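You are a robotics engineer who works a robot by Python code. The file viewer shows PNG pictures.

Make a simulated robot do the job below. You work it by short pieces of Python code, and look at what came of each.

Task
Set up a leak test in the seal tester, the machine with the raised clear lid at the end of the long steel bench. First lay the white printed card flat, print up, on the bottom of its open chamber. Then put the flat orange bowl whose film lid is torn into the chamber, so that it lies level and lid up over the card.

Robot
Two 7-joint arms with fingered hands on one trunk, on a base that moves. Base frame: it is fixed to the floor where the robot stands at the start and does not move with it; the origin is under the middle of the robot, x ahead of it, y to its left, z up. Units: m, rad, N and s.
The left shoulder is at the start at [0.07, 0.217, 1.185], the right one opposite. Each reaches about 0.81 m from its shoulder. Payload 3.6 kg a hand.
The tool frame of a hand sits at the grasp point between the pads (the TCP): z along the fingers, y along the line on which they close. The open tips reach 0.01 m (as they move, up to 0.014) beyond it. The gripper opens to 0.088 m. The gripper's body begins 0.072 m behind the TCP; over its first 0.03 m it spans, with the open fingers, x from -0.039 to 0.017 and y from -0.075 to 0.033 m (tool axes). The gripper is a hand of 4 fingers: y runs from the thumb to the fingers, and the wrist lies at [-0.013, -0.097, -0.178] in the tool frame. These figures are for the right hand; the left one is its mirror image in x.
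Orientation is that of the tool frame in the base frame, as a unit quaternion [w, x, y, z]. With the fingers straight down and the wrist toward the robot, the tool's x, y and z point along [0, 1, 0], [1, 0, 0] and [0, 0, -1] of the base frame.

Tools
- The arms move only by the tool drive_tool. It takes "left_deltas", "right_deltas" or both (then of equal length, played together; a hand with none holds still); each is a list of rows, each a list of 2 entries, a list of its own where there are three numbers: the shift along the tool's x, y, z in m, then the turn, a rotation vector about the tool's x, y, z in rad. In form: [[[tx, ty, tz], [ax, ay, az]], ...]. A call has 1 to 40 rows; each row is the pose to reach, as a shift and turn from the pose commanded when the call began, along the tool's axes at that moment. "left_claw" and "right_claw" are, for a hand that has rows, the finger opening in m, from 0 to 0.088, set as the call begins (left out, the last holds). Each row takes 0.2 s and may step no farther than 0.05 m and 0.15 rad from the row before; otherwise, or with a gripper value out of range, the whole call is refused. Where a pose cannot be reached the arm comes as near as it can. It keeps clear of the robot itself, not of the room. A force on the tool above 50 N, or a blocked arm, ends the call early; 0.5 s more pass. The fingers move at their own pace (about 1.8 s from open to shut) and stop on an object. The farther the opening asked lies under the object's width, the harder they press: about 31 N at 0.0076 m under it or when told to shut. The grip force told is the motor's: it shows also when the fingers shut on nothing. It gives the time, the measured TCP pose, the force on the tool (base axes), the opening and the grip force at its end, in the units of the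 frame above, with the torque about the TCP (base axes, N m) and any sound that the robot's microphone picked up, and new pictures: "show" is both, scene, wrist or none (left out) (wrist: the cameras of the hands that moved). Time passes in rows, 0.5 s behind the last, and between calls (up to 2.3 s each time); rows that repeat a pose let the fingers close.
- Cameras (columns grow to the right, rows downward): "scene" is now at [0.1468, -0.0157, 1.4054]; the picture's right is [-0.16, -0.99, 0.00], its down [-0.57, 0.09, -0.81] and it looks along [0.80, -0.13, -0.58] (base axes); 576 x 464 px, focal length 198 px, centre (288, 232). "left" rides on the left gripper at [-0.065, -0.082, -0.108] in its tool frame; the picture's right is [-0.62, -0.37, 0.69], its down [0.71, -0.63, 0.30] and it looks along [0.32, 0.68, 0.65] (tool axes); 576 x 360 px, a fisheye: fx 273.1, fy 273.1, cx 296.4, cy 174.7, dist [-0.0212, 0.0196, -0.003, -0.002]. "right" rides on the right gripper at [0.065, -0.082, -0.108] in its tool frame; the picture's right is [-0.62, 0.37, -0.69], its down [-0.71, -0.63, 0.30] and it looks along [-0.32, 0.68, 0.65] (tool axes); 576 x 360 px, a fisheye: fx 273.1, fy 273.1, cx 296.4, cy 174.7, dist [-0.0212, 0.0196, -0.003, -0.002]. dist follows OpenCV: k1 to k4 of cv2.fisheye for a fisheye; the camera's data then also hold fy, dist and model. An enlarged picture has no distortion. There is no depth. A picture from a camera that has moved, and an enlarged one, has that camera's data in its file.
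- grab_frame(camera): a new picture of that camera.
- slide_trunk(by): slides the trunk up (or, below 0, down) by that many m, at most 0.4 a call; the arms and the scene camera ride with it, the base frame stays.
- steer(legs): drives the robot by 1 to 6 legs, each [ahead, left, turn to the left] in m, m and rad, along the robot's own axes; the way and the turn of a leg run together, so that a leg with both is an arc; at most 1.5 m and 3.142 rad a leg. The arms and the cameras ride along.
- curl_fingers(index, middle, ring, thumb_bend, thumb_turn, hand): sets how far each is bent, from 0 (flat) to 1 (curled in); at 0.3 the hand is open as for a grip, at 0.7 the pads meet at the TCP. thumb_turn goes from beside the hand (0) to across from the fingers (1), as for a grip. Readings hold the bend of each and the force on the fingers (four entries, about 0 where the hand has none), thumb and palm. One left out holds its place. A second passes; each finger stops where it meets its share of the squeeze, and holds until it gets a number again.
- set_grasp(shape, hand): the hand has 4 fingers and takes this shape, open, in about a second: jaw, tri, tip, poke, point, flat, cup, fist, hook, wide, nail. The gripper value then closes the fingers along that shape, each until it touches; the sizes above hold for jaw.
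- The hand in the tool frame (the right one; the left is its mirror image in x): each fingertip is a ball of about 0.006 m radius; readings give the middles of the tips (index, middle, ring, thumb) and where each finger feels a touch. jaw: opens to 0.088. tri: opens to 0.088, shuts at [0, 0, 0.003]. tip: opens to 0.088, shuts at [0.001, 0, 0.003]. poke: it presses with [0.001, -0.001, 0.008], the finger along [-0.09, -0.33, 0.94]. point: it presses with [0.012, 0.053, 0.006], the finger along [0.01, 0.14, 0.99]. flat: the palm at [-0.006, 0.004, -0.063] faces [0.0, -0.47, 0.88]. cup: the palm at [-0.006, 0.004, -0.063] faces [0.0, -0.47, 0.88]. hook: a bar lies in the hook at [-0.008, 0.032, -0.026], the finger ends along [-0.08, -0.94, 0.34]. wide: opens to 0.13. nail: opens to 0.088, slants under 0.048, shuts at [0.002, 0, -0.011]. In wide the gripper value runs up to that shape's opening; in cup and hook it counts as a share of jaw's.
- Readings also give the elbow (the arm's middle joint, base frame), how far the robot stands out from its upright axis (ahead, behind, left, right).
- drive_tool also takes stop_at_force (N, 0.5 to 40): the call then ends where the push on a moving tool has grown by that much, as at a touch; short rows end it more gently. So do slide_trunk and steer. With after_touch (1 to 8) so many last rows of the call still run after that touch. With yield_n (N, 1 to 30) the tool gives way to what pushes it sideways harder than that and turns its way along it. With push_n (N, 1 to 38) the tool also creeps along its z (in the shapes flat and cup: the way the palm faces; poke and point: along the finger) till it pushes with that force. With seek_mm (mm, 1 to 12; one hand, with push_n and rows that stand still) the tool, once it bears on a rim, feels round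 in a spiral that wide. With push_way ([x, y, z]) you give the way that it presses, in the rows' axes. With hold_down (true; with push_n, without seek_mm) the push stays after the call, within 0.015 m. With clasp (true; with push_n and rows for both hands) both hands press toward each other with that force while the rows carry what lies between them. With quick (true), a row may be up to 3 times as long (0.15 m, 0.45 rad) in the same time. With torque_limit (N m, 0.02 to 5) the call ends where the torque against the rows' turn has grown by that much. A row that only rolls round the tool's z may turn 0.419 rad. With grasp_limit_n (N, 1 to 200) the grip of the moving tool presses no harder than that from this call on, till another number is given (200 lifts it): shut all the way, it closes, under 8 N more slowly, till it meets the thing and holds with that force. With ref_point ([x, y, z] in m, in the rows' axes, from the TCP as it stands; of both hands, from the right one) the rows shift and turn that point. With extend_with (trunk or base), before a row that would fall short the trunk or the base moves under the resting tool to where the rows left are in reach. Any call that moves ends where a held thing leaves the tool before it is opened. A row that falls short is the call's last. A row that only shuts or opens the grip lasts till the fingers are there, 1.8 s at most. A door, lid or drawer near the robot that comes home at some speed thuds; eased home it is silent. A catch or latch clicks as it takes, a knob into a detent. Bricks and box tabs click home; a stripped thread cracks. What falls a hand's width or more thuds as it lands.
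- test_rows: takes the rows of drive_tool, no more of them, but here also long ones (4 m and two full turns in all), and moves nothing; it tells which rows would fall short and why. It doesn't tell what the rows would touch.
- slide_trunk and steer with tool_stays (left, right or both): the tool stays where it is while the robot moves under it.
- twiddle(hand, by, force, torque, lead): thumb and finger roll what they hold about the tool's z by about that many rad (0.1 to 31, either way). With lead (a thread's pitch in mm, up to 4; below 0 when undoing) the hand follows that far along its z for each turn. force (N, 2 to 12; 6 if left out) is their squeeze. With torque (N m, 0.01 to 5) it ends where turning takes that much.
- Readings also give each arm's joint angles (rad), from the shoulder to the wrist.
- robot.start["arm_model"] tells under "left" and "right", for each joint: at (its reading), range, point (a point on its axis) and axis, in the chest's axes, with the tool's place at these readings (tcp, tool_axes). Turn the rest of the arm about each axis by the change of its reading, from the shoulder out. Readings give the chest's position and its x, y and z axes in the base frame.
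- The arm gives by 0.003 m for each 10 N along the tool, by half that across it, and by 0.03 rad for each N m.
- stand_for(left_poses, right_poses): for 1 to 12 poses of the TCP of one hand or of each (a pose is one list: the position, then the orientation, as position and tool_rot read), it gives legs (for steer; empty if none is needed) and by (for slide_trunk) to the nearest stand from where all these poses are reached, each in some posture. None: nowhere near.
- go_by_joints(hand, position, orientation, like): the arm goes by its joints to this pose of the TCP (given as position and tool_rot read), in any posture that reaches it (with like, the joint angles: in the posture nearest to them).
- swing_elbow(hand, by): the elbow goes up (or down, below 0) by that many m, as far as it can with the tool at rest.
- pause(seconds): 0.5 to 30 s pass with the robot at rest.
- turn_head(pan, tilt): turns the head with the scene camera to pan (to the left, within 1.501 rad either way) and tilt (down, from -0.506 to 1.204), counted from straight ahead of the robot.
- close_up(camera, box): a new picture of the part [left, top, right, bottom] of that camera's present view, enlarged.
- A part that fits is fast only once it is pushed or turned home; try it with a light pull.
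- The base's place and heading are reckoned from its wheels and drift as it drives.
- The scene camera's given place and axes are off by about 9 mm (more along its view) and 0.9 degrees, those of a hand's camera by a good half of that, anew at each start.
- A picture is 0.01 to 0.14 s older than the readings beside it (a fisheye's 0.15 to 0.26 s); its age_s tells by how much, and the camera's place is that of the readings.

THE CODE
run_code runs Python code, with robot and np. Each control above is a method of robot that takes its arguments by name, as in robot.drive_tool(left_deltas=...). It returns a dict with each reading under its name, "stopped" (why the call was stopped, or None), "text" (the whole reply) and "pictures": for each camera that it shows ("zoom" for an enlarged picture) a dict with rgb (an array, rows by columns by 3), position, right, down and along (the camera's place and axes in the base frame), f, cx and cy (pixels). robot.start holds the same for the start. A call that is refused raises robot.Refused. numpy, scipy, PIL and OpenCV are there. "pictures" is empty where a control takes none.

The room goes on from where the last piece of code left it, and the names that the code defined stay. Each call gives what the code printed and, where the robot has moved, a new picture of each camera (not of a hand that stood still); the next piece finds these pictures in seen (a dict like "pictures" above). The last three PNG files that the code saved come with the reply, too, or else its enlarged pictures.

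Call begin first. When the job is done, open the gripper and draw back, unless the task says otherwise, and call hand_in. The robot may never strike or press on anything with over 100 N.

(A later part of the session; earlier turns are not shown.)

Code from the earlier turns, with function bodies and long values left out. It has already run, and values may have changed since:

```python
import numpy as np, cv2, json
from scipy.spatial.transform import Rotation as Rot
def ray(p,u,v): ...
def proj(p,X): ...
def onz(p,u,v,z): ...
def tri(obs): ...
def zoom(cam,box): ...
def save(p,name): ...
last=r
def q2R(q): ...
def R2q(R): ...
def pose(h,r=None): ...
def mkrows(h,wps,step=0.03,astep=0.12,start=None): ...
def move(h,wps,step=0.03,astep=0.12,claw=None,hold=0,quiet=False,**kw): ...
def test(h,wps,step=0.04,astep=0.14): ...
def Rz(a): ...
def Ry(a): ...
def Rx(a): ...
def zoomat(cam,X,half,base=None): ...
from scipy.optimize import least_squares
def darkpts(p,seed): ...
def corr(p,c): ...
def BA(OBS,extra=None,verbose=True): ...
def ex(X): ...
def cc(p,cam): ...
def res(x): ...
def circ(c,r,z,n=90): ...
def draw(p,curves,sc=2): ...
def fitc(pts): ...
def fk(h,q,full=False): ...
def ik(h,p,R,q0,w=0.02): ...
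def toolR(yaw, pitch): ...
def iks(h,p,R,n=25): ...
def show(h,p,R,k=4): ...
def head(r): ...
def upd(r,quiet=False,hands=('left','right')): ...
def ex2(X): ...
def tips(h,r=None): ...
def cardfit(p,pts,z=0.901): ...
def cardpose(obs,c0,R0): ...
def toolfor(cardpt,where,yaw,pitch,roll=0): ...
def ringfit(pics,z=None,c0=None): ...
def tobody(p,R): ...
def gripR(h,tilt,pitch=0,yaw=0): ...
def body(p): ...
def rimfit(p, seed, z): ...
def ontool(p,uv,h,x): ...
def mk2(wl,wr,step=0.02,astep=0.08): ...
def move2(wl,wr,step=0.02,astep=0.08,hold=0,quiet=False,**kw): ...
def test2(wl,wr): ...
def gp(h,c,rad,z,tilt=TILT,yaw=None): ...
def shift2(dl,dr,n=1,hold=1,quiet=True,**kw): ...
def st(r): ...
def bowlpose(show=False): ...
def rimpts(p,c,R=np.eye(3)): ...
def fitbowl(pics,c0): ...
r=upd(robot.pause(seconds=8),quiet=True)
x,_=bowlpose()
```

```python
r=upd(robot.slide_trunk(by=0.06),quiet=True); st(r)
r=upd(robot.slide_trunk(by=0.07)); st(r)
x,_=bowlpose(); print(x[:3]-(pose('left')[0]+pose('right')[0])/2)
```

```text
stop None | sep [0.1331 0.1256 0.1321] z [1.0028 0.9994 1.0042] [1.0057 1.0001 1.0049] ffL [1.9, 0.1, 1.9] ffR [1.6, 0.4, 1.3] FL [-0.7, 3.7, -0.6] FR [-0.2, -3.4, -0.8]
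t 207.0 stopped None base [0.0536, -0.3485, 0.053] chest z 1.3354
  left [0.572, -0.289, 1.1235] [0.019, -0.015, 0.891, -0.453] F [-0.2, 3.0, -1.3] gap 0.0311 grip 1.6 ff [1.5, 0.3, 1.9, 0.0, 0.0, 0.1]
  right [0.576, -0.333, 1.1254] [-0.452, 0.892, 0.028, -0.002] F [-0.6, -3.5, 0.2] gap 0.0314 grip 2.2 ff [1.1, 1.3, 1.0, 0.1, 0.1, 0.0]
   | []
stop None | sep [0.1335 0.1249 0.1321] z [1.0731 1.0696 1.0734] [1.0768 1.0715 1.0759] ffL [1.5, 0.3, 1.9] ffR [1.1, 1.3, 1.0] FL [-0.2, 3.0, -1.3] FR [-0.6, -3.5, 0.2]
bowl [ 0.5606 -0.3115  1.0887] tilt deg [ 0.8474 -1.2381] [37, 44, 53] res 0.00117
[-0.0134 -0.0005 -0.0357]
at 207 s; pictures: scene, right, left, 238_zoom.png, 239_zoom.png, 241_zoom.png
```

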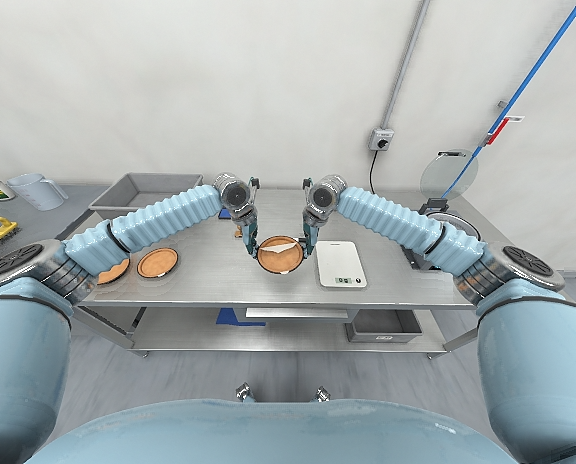

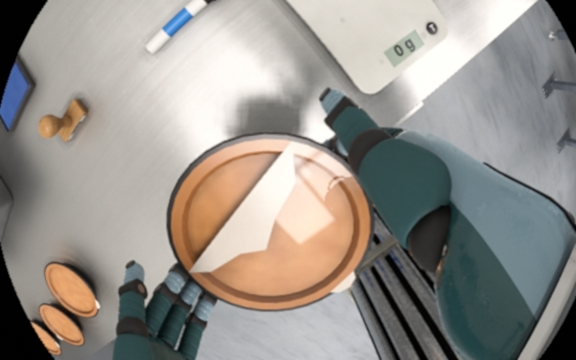

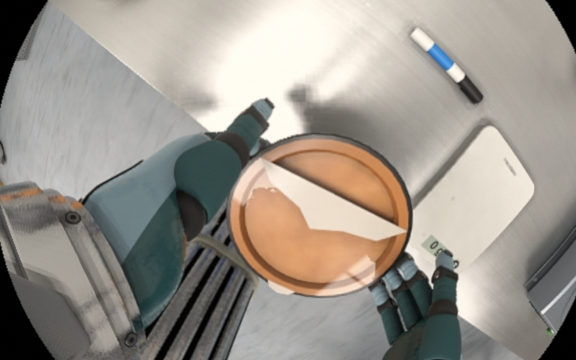

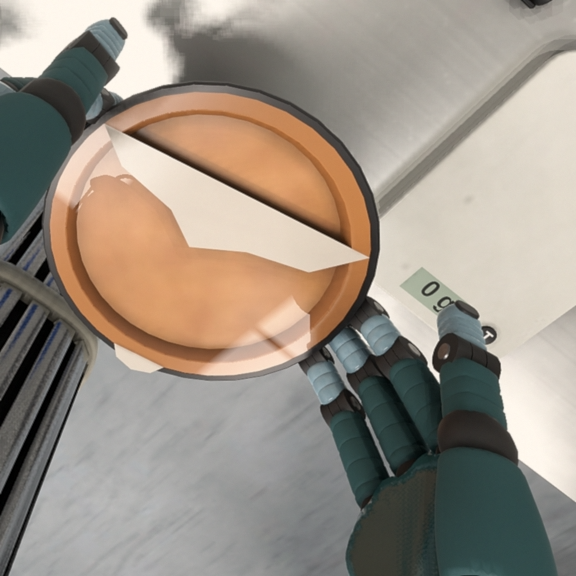

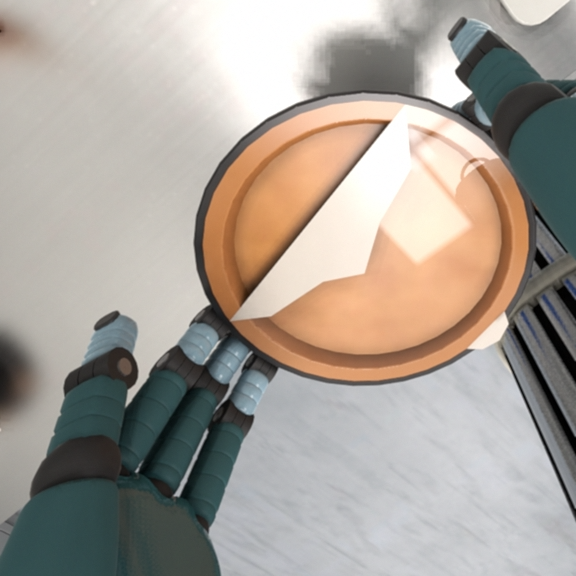

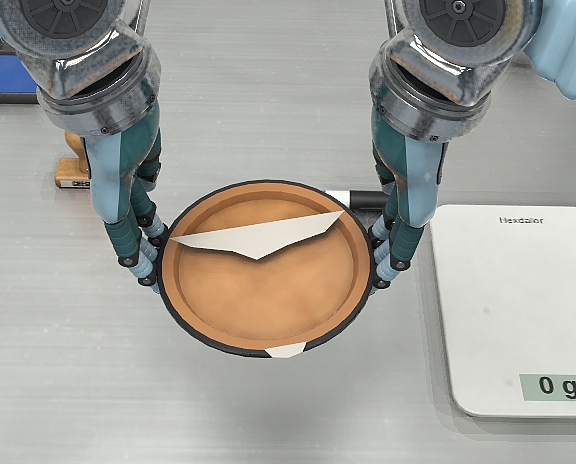

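```python
r=upd(robot.steer(legs=[[0.02,-0.30,0]])); st(r)
x,_=bowlpose(); print(x[:3]-(pose('left')[0]+pose('right')[0])/2)
```

```text
t 227.9 stopped None base [0.0852, -0.6456, 0.064] chest z 1.3358
  left [0.6083, -0.5877, 1.1242] [0.019, -0.016, 0.891, -0.453] F [0.4, 4.8, -0.2] gap 0.0315 grip 1.9 ff [2.3, 0.0, 2.1, 0.0, 0.0, 0.0]
  right [0.6103, -0.6324, 1.1243] [-0.452, 0.892, 0.03, -0.003] F [-0.2, -3.9, -0.8] gap 0.0309 grip 2.2 ff [0.8, 0.5, 3.1, 0.1, 0.0, 0.0]
   | []
stop None | sep [0.1319 0.127  0.1304] z [1.0751 1.0705 1.0764] [1.0773 1.0705 1.0755] ffL [2.3, 0.0, 2.1] ffR [0.8, 0.5, 3.1] FL [0.4, 4.8, -0.2] FR [-0.2, -3.9, -0.8]
bowl [ 0.5945 -0.612   1.0866] tilt deg [-0.8108 -1.8218] [40, 41, 51] res 0.00087
[-0.0148 -0.0019 -0.0376]
at 228 s; pictures: scene, right, left, 244_zoom.png, 245_zoom.png, 247_zoom.png
```

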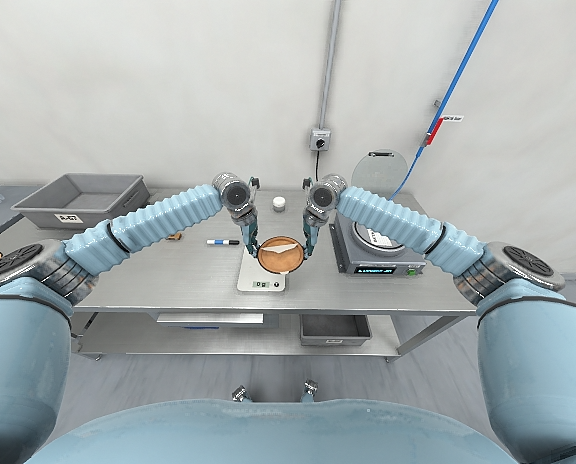

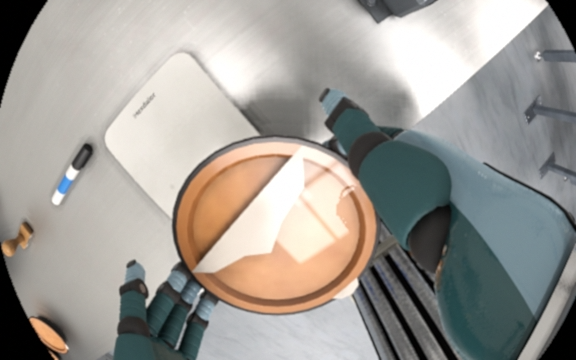

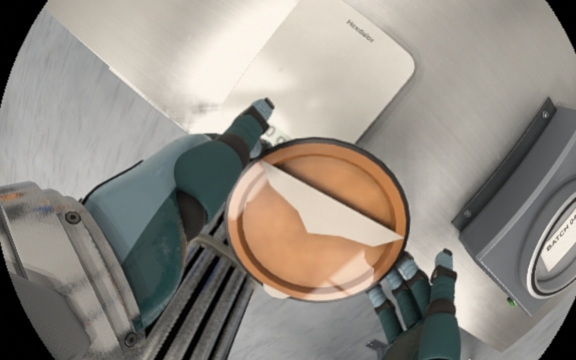

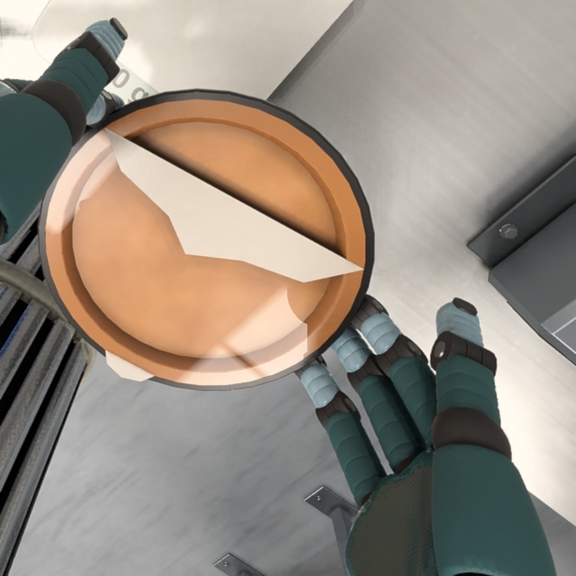

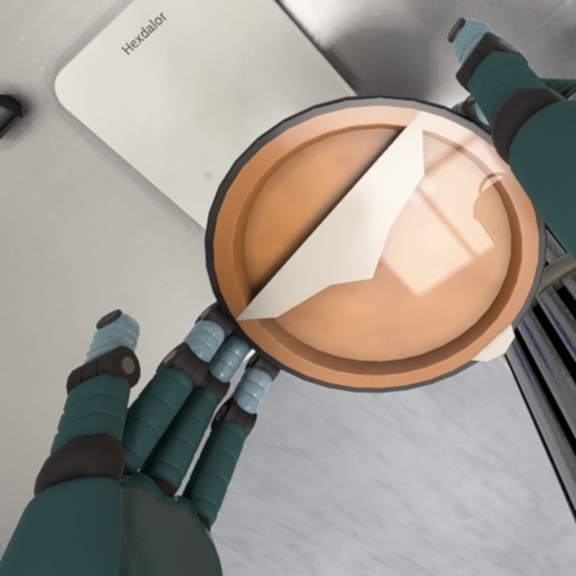

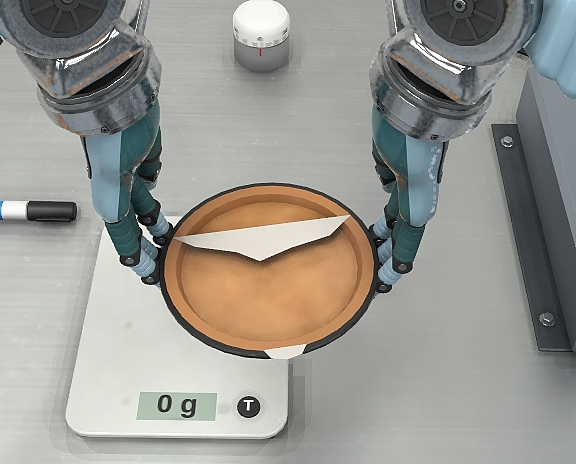

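```python
print(last['left_bend'],last['right_bend'])
r=upd(robot.curl_fingers(index=0.165,middle=0.205,hand='left'),quiet=True); st(r)
r=upd(robot.curl_fingers(index=0.175,middle=0.205,hand='right'),quiet=True); st(r)
print(last['left_bend'],last['right_bend'])
x,_=bowlpose(); print(x[:3]-(pose('left')[0]+pose('right')[0])/2)
```

```text
[0.16, 0.18, 0.19, 0.34, 0.1] [0.19, 0.17, 0.18, 0.34, 0.15]
stop None | sep [0.1336 0.1213 0.1288] z [1.0751 1.0719 1.0759] [1.0775 1.0713 1.0759] ffL [0.0, 0.9, 2.6] ffR [0.4, 0.8, 2.5] FL [0.4, 2.8, -1.7] FR [-0.6, -2.9, -1.9]
stop None | sep [0.1334 0.1204 0.1292] z [1.0749 1.072  1.0752] [1.0763 1.0729 1.0763] ffL [0.0, 0.2, 3.5] ffR [0.0, 2.4, 1.3] FL [-0.6, 4.1, -0.9] FR [0.7, -2.8, -2.2]
[0.17, 0.2, 0.18, 0.34, 0.15] [0.17, 0.2, 0.19, 0.34, 0.15]
bowl [ 0.591  -0.6108  1.0928] tilt deg [-0.3644 -1.7545] [38, 39, 51] res 0.00068
[-0.0174 -0.0007 -0.0313]
at 230 s; pictures: scene, 251_zoom.png, 252_zoom.png, 254_zoom.png
```

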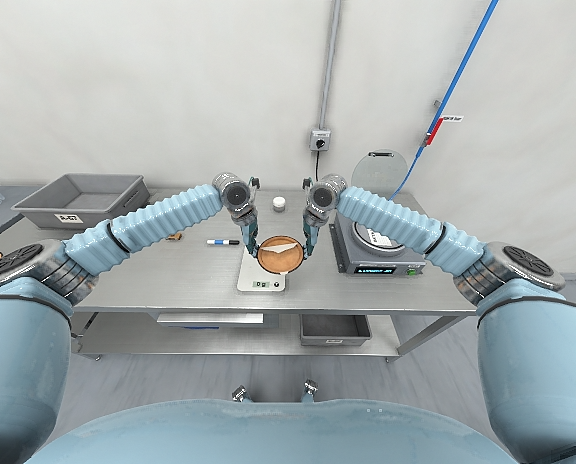

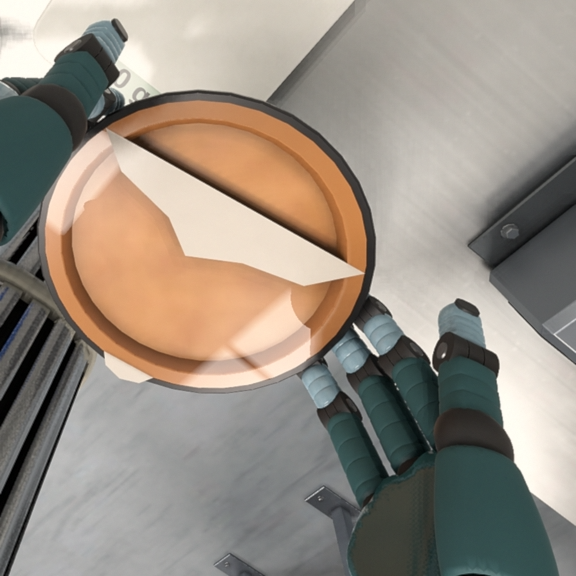

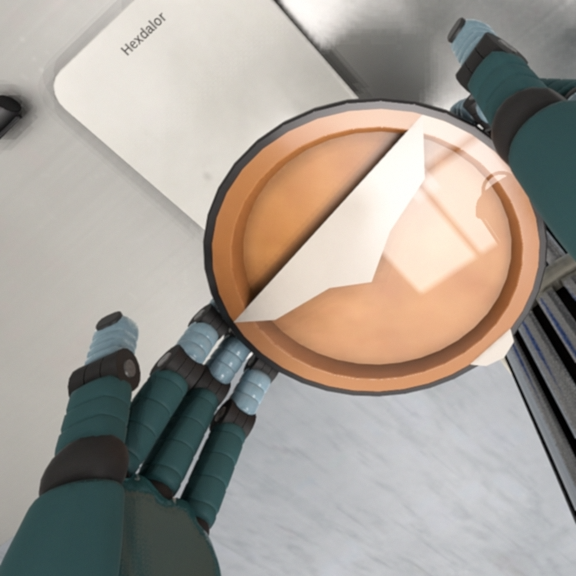

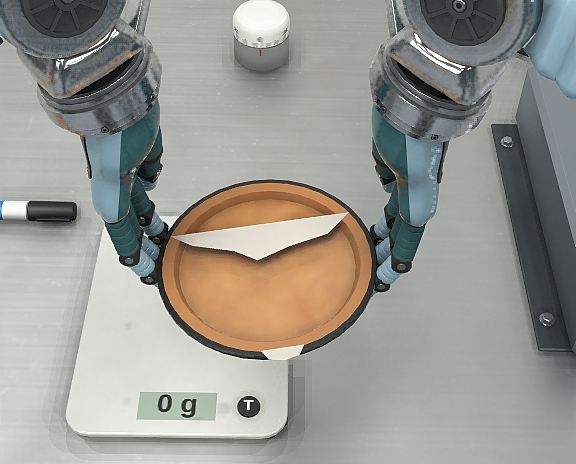

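```python
pl,pr,ps=_
BM={'b1':np.array([0.5785,-0.2471,0.9278]),'b2':np.array([0.6103,-0.3619,0.9266]),'b3':np.array([0.563,-0.3066,0.9298]),'b5':np.array([0.5054,-0.3419,0.9272])}
BM={k:v-[0.5658,-0.3118,0.9272] for k,v in BM.items()}
def bowlfrom(obs):
    Q={k:tri(o) for k,o in obs.items()}
    A=np.array([BM[k] for k in Q]); B=np.array([Q[k][0] for k in Q])
    R,_=Rot.align_vectors(B-B.mean(0),A-A.mean(0)); c=B.mean(0)-R.apply(A.mean(0))
    print('c',c,'ZYX',R.as_euler('ZYX',degrees=True),'tri err',[np.round(max(Q[k][1]),4) for k in Q],'fit',np.abs(R.apply(A)+c-B).max().round(4))
    hd=np.degrees(last['robot x, y, heading'][2])
    for h in('left','right'): print(h,((tips(h)[:3]-c)@Rz(hd)).round(4).tolist())
    return c,R
bowlfrom({'b1':[(pl,106,130),(pr,240,322),(ps,172,236)],'b2':[(pl,365,273),(pr,422,115),(ps,349,212)],'b3':[(pl,185,256),(pr,372,282),(ps,258,260)],'b5':[(pl,153,380),(pr,513,330),(ps,306,346)]});
```

```text
c [ 0.5919 -0.6109  1.0923] ZYX [-2.8073 -0.7849 -1.6534] tri err [np.float64(0.0006), np.float64(0.0009), np.float64(0.0012), np.float64(0.0022)] fit 0.0014
left [[0.0247, 0.0658, -0.0174], [0.0095, 0.0596, -0.0203], [-0.006, 0.0646, -0.0171]]
right [[0.0238, -0.0677, -0.016], [0.0101, -0.0608, -0.0194], [-0.0116, -0.0645, -0.016]]
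at 230 s; pictures: none, as the robot has not moved
```

```python
r=upd(robot.steer(legs=[[0.045,-0.196,0]])); st(r)
x,_=bowlpose(); print(x[:3]-(pose('left')[0]+pose('right')[0])/2)
```

```text
t 244.3 stopped None base [0.1429, -0.8425, 0.06] chest z 1.3364
  left [0.6629, -0.7848, 1.1228] [0.019, -0.015, 0.892, -0.452] F [-0.8, 3.3, 0.1] gap 0.0307 grip 1.9 ff [0.1, 0.6, 2.9, 0.0, 0.0, 0.0]
  right [0.6649, -0.8269, 1.1258] [-0.453, 0.891, 0.03, -0.003] F [0.9, -4.0, -1.5] gap 0.0309 grip 1.8 ff [0.1, 1.9, 1.5, 0.0, 0.1, 0.0]
   | []
stop None | sep [0.1321 0.1185 0.1268] z [1.0729 1.0693 1.0744] [1.0776 1.0729 1.0777] ffL [0.1, 0.6, 2.9] ffR [0.1, 1.9, 1.5] FL [-0.8, 3.3, 0.1] FR [0.9, -4.0, -1.5]
bowl [ 0.6482 -0.8059  1.0907] tilt deg [-1.3975 -2.8738] [42, 42, 53] res 0.00075
[-0.0157 -0.0001 -0.0336]
at 244 s; pictures: scene, right, left, 257_zoom.png, 258_zoom.png, 260_zoom.png
```

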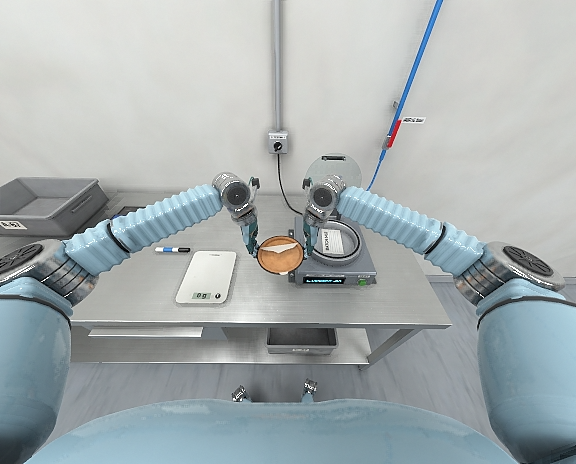

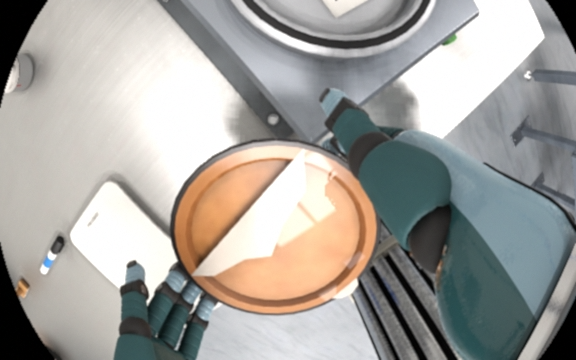

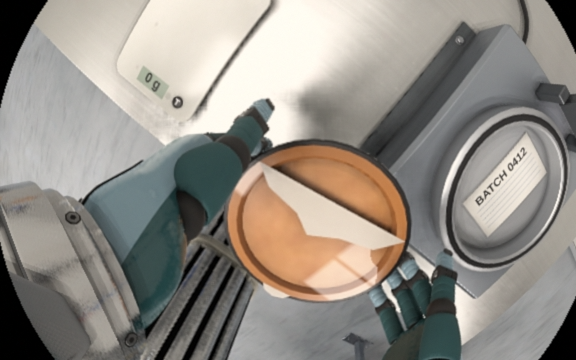

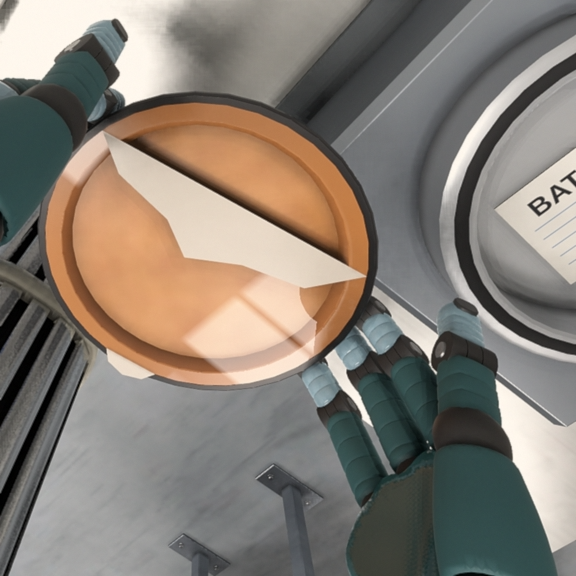

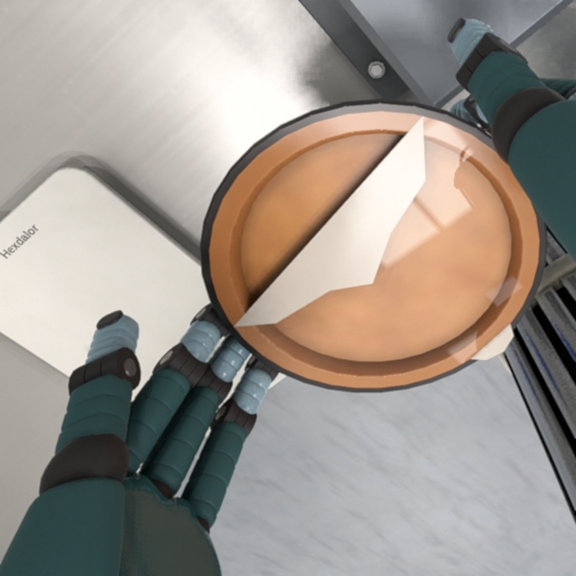

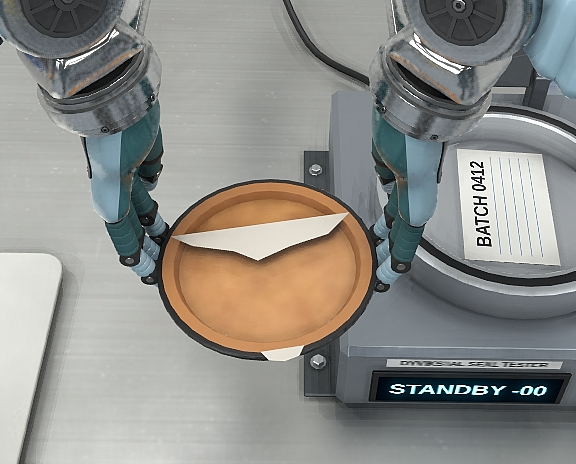

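```python
def ringpts(p,c):
    from scipy.ndimage import map_coordinates
    g=cv2.GaussianBlur(p['rgb'].astype(np.float32).max(2),(0,0),0.8); out=[]
    for t in np.linspace(0,2*np.pi,90,endpoint=False):
        d=np.array([np.cos(t),np.sin(t),0]); C=np.array([c[0],c[1],1.0125]); rr=np.linspace(0.084,0.109,51)
        pts=np.array([proj(p,C+q*d) for q in rr])
        if pts.min()<0 or pts[:,0].max()>g.shape[1]-1 or pts[:,1].max()>g.shape[0]-1: continue
        v=map_coordinates(g,[pts[:,1],pts[:,0]],order=1); k=np.where(v<90)[0]
        if 7<=len(k)<=18 and k[-1]-k[0]==len(k)-1 and k[0]>2 and k[-1]<48 and v[k[0]-3]>115 and v[k[-1]+2]>105: out.append(pts[k].mean(0))
    return out
def ringfit2(pics,c0):
    c=np.array(c0[:2],float)
    for it in range(3):
        allp=[ringpts(p,c) for p in pics]
        f=lambda x:[np.linalg.norm(onz(p,u,v,1.0125)[:2]-x)-0.0963 for p,pts in zip(pics,allp) for u,v in pts]
        s=least_squares(f,c,loss='soft_l1',f_scale=0.0007); c=s.x
    print('ring',c,[len(a) for a in allp],np.median(np.abs(s.fun)).round(5)); return c
g1=cc(zoom('left',[425,90,576,285]),'left'); g2=cc(zoom('scene',[285,205,385,285]),'scene')
c1=ringfit2([g1],[0.805,-0.991]); c2=ringfit2([g2],c1)
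HD=np.degrees(last['robot x, y, heading'][2])
d=Rz(HD).T@np.r_[(c1+c2)/2-x[:2],0]; print(d)
```

```text
ring [ 0.8029 -0.9879] [73] 0.00106
ring [ 0.8005 -0.992 ] [55] 0.00018
[ 0.1422 -0.1929  0.    ]
at 246 s; pictures: 262_zoom.png, 263_zoom.png
```

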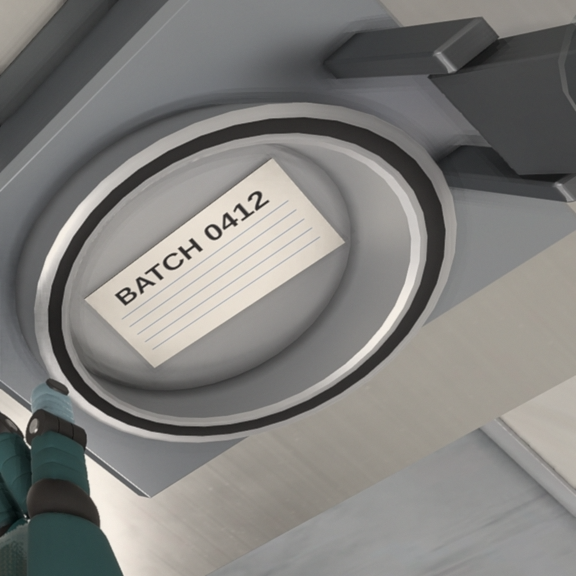

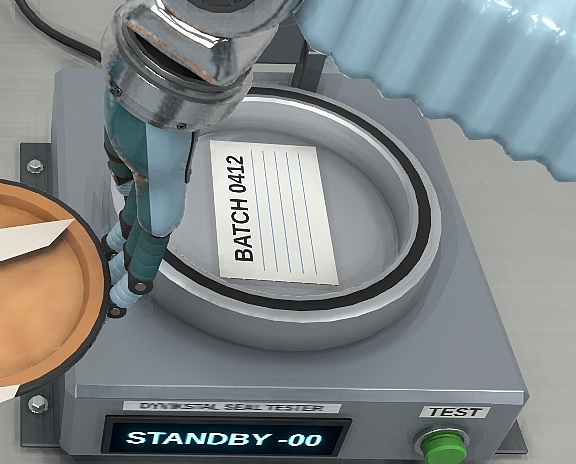

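```python
r=upd(robot.steer(legs=[[0.05,-0.193,0]])); st(r)
HD=np.degrees(last['robot x, y, heading'][2])
x,pics=bowlpose(); print(x[:3]-(pose('left')[0]+pose('right')[0])/2)
g2=cc(zoom('scene',[235,195,335,275]),'scene')
c2=ringfit2([g2],c2); d=np.r_[c2-x[:2],0]; print(Rz(HD).T@d)
(pl_,Rl),(pr_,Rr)=pose('left'),pose('right')
test2([(pl_+d,Rl),(pl_+d-[0,0,0.085],Rl)],[(pr_+d,Rr),(pr_+d-[0,0,0.085],Rr)])
```

```text
t 259.7 stopped None base [0.1992, -1.0286, 0.054] chest z 1.3362
  left [0.7226, -0.9706, 1.1229] [0.018, -0.015, 0.891, -0.453] F [0.1, 3.4, -1.4] gap 0.0307 grip 1.5 ff [0.0, 0.2, 2.9, 0.0, 0.0, 0.0]
  right [0.7258, -1.0125, 1.1244] [-0.453, 0.891, 0.03, -0.003] F [-0.1, -2.5, -1.2] gap 0.0309 grip 1.6 ff [0.0, 1.4, 1.6, 0.0, 0.0, 0.0]
   | []
stop None | sep [0.1318 0.1187 0.1256] z [1.0728 1.0705 1.0736] [1.0762 1.0722 1.0763] ffL [0.0, 0.2, 2.9] ffR [0.0, 1.4, 1.6] FL [0.1, 3.4, -1.4] FR [-0.1, -2.5, -1.2]
bowl [ 0.7068 -0.9935  1.0884] tilt deg [-4.2608 -2.6836] [37, 38, 52] res 0.00084
[-0.0174 -0.0019 -0.0353]
ring [ 0.8001 -0.9911] [35] 0.00046
[ 0.0933 -0.0027  0.    ]
every row is in reach
left fingertips at the last pose, as now bent (base frame): [[0.821, -0.922, 0.989], [0.806, -0.93, 0.987], [0.791, -0.927, 0.99], [0.847, -0.908, 1.024]]
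right fingertips at the last pose, as now bent (base frame): [[0.827, -1.056, 0.993], [0.812, -1.05, 0.988], [0.792, -1.054, 0.993], [0.855, -1.07, 1.027]]
at 260 s; pictures: scene, right, left, 266_zoom.png, 268_zoom.png, 269_zoom.png
```

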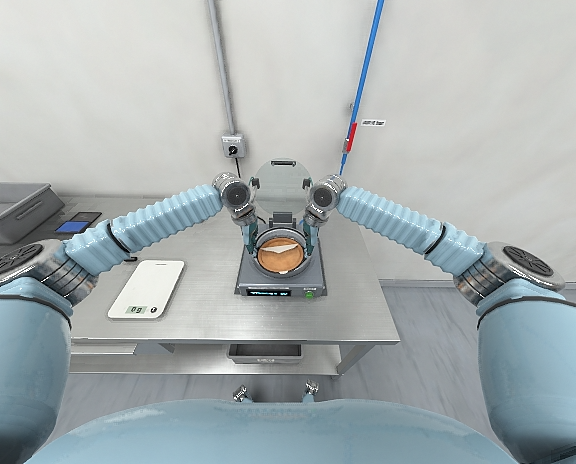

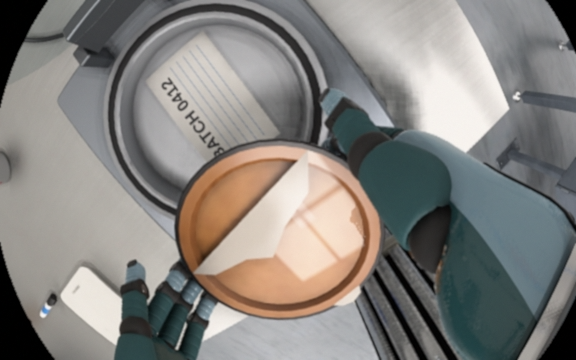

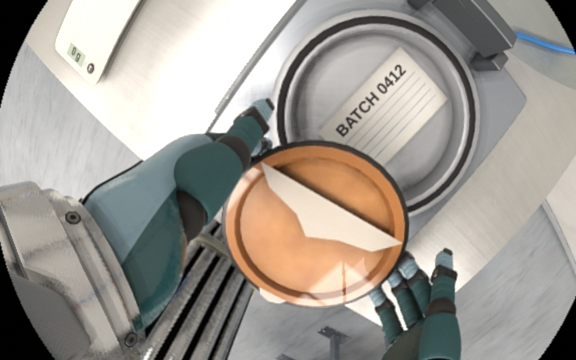

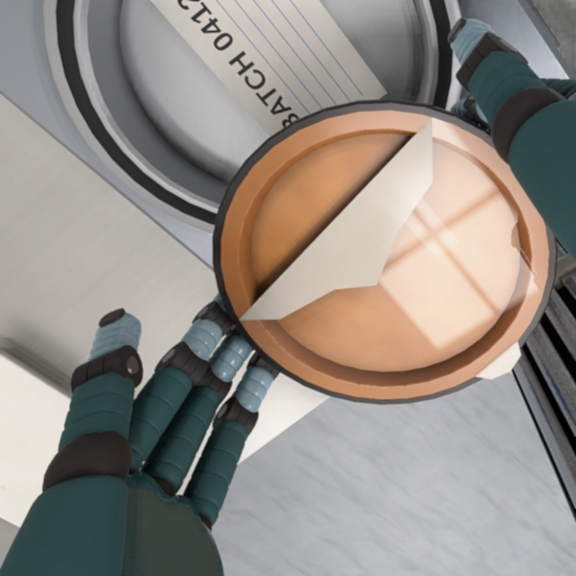

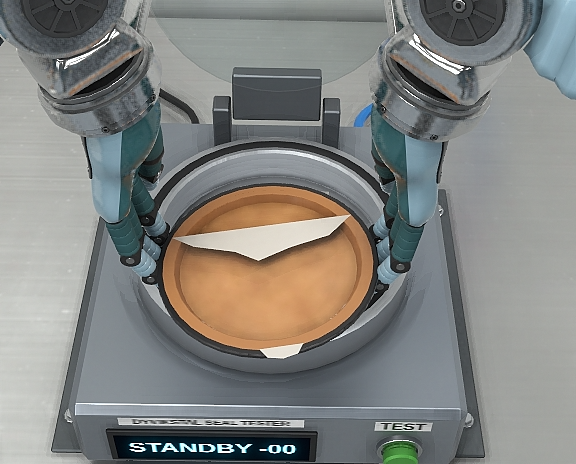

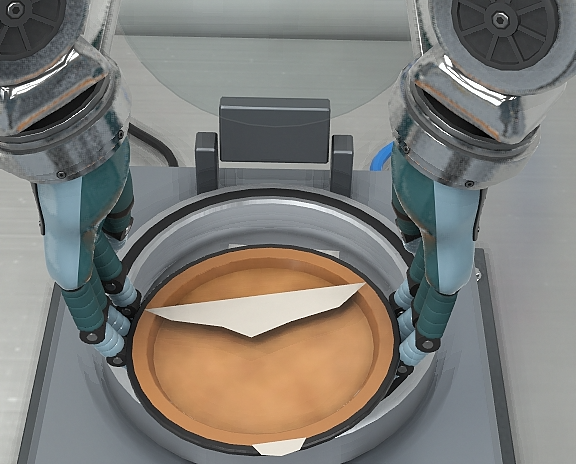

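```python
g1=cc(zoom('left',[265,0,495,225]),'left'); g3=cc(zoom('right',[95,0,335,225]),'right')
c1=ringfit2([g1],c2); c3=ringfit2([g3],c2); RC3=(c1+c2+c3)/3
d=Rz(HD).T@np.r_[RC3-x[:2],0]; print(d)
r=shift2(d+[0,0,-0.018],d+[0,0,-0.023],n=12,hold=2)
x,pics=bowlpose(); print(x[:3]-(pose('left')[0]+pose('right')[0])/2, x[:2]-RC3)
```

```text
ring [ 0.8008 -0.9903] [48] 0.00052
ring [ 0.8024 -0.9897] [47] 0.00021
[ 0.0944 -0.002   0.    ]
stop None | sep [0.134  0.1192 0.1288] z [1.0551 1.0532 1.0574] [1.0542 1.0499 1.0543] ffL [0.0, 0.3, 2.9] ffR [0.1, 2.0, 1.1] FL [-0.1, 2.7, -1.3] FR [0.5, -3.0, -0.1]
bowl [ 0.8016 -0.9904  1.0715] tilt deg [-0.9039  2.6539] [21, 42, 46] res 0.00033
[-0.0166 -0.002  -0.0322] [ 0.0005 -0.    ]
at 264 s; pictures: scene, right, left, 275_zoom.png, 276_zoom.png, 278_zoom.png
```

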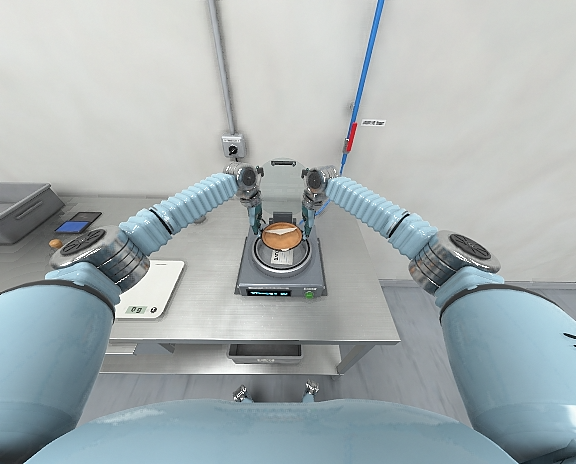

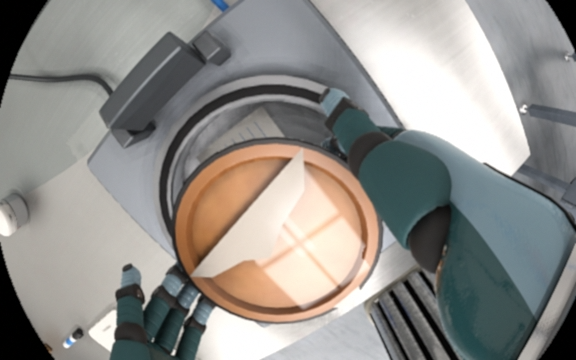

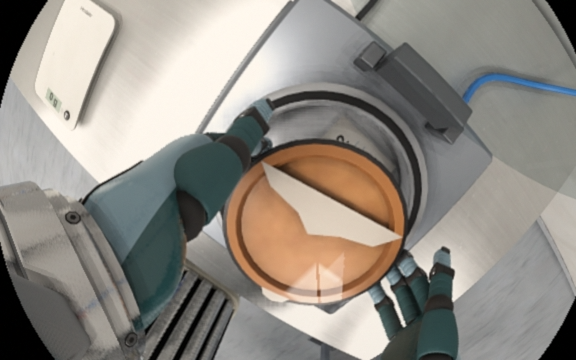

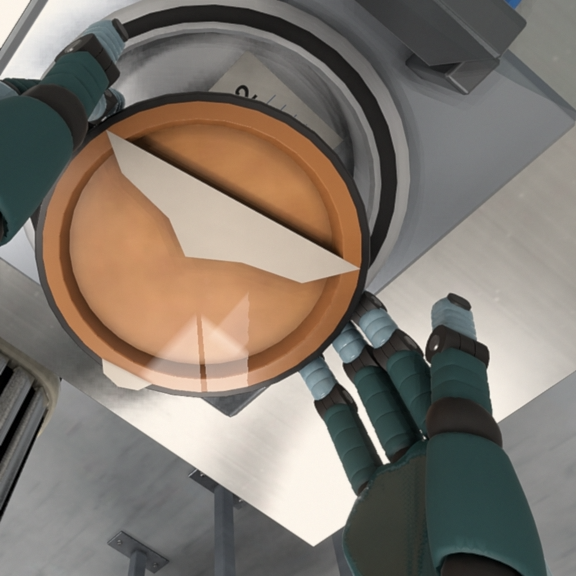

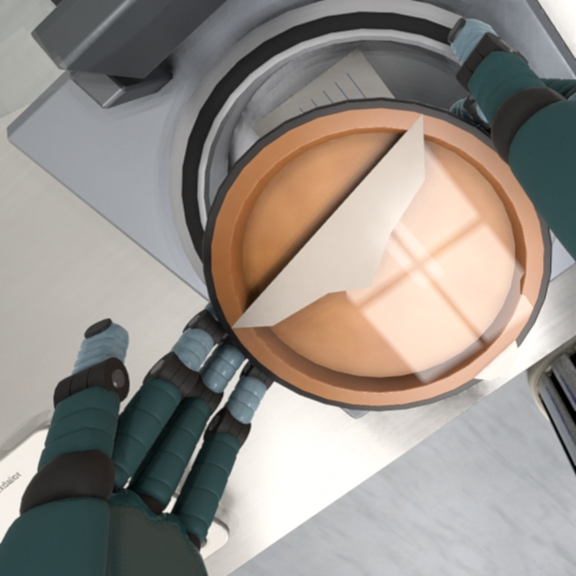

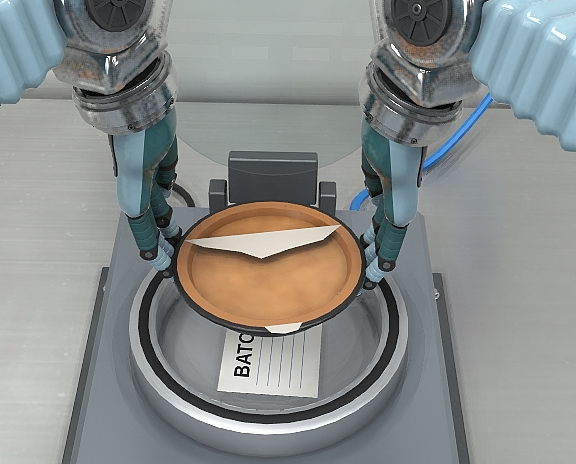

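```python
r=shift2([0,0.001,-0.042],[0,0.001,-0.041],n=14,hold=2,stop_at_force=4)
x,pics=bowlpose(); print(x[:3]-(pose('left')[0]+pose('right')[0])/2, x[:2]-RC3)
for h in('left','right'): print(h,((tips(h)-np.r_[RC3,0])@Rz(HD)).round(4).tolist())
```

```text
stop None | sep [0.1345 0.1201 0.1291] z [1.0127 1.0104 1.015 ] [1.0144 1.0105 1.0144] ffL [0.1, 0.4, 2.6] ffR [0.0, 2.1, 1.1] FL [-0.9, 3.5, -1.5] FR [0.2, -2.3, -1.0]
bowl [ 0.8048 -0.9894  1.0237] tilt deg [-5.2951  1.4339] [33, 44, 41] res 0.00206
[-0.0136 -0.0022 -0.0389] [0.0036 0.001 ]
left [[0.0257, 0.0693, 1.0127], [0.0096, 0.0628, 1.0104], [-0.0054, 0.0667, 1.015], [0.0513, 0.083, 1.0476]]
right [[0.0254, -0.0652, 1.0144], [0.0114, -0.0573, 1.0105], [-0.01, -0.0623, 1.0144], [0.0531, -0.0802, 1.0483]]
at 267 s; pictures: scene, right, left, 281_zoom.png, 282_zoom.png, 284_zoom.png
```

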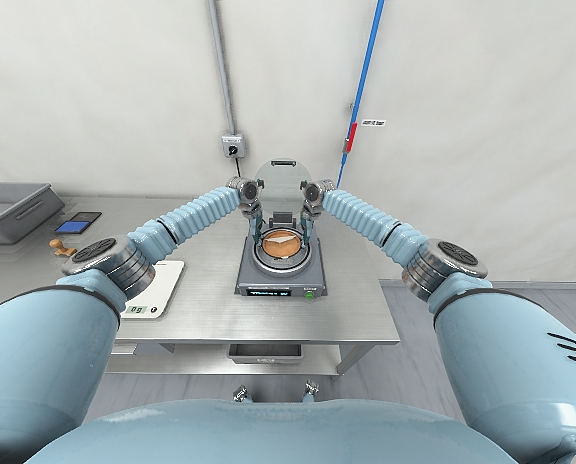

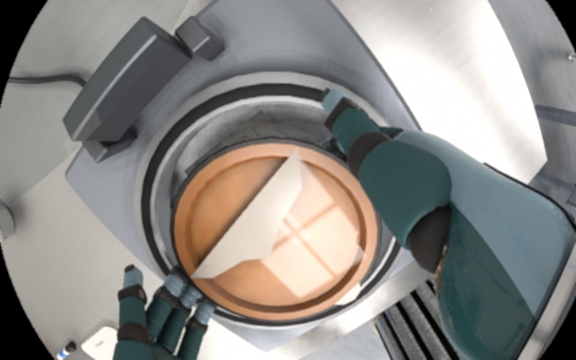

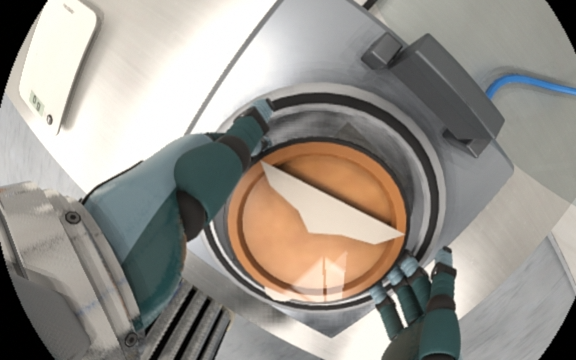

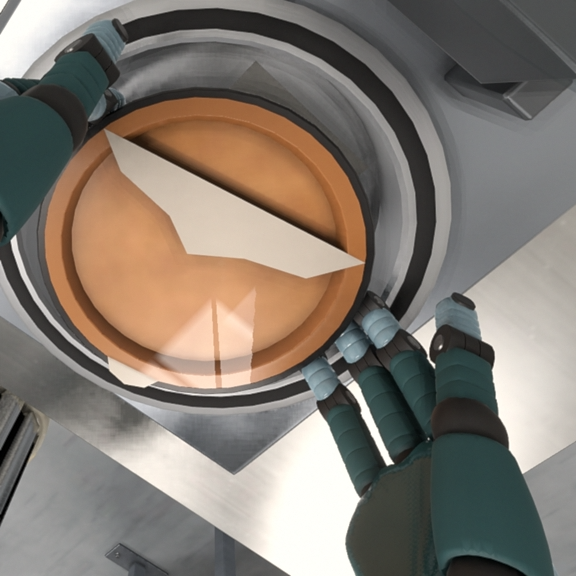

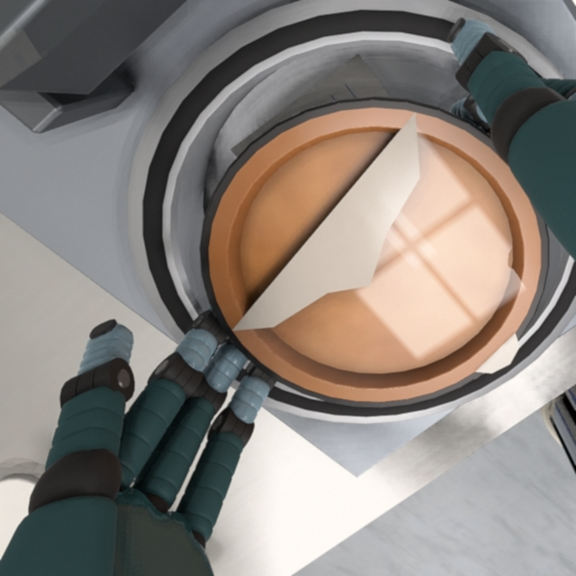

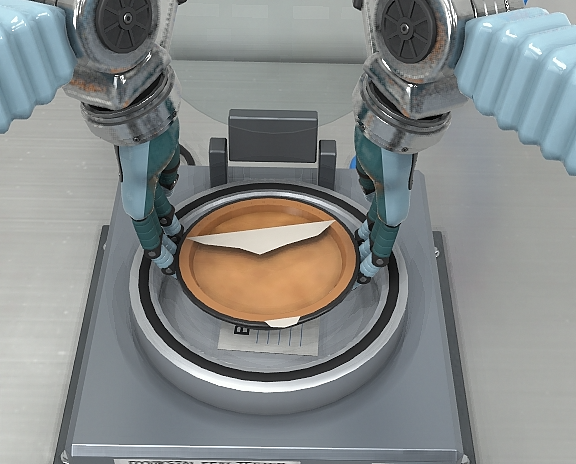

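```python
r=shift2([0,-0.002,-0.005],[0,-0.002,-0.005],n=3,hold=3,stop_at_force=4)
for i in range(5):
    fz=r['left_wrist_force'][2]+r['right_wrist_force'][2]
    if fz>-0.3 or r['stopped']: break
    r=shift2([0,0,-0.003],[0,0,-0.003],n=2,hold=3,stop_at_force=4)
for h in('left','right'): print(h,((tips(h)-np.r_[RC3,0])@Rz(HD)).round(4).tolist())
x,pics=bowlpose()
```

```text
stop None | sep [0.1335 0.1208 0.128 ] z [1.0082 1.0065 1.0106] [1.0067 1.0032 1.0064] ffL [0.1, 0.9, 2.1] ffR [0.0, 0.9, 1.9] FL [0.3, 2.4, 0.4] FR [0.1, -2.4, -1.0]
stop None | sep [0.1339 0.119  0.1278] z [1.0062 1.0044 1.0086] [1.0059 1.0018 1.006 ] ffL [0.1, 0.5, 2.4] ffR [0.0, 1.9, 1.0] FL [-0.4, 2.9, -1.7] FR [-0.3, -2.9, -1.4]
stop None | sep [0.1348 0.1198 0.1287] z [1.0028 1.001  1.0052] [1.0038 0.9996 1.0038] ffL [0.0, 0.8, 2.3] ffR [0.0, 1.7, 1.2] FL [-0.5, 3.2, -0.1] FR [1.1, -2.3, -0.5]
stop None | sep [0.1344 0.1209 0.1284] z [0.9999 0.9981 1.0023] [0.999  0.9941 0.999 ] ffL [0.1, 0.9, 2.1] ffR [0.0, 1.0, 1.9] FL [-0.4, 2.7, 0.0] FR [0.4, -3.6, -0.4]
stop None | sep [0.1327 0.1188 0.1266] z [0.9968 0.9933 0.9992] [0.9962 0.9924 0.9964] ffL [0.0, 1.0, 1.9] ffR [0.1, 1.1, 1.7] FL [-0.5, 2.5, -1.1] FR [0.0, -2.8, -1.0]
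stop None | sep [0.1333 0.119  0.129 ] z [0.9937 0.9901 0.9955] [0.994  0.9885 0.9934] ffL [0.1, 1.4, 2.8] ffR [0.0, 1.9, 1.8] FL [-0.1, 2.5, -0.4] FR [0.8, -3.0, -1.0]
left [[0.0247, 0.0677, 0.9937], [0.0083, 0.0602, 0.9901], [-0.0054, 0.0646, 0.9955], [0.0513, 0.0809, 1.0282]]
right [[0.0243, -0.0656, 0.994], [0.0064, -0.0588, 0.9885], [-0.0128, -0.0642, 0.9934], [0.0514, -0.0819, 1.0275]]
bowl [ 0.8033 -0.9913  1.0074] tilt deg [-2.9694  0.789 ] [22, 51, 39] res 0.00157
at 277 s; pictures: scene, right, left, 292_zoom.png, 293_zoom.png, 295_zoom.png
```

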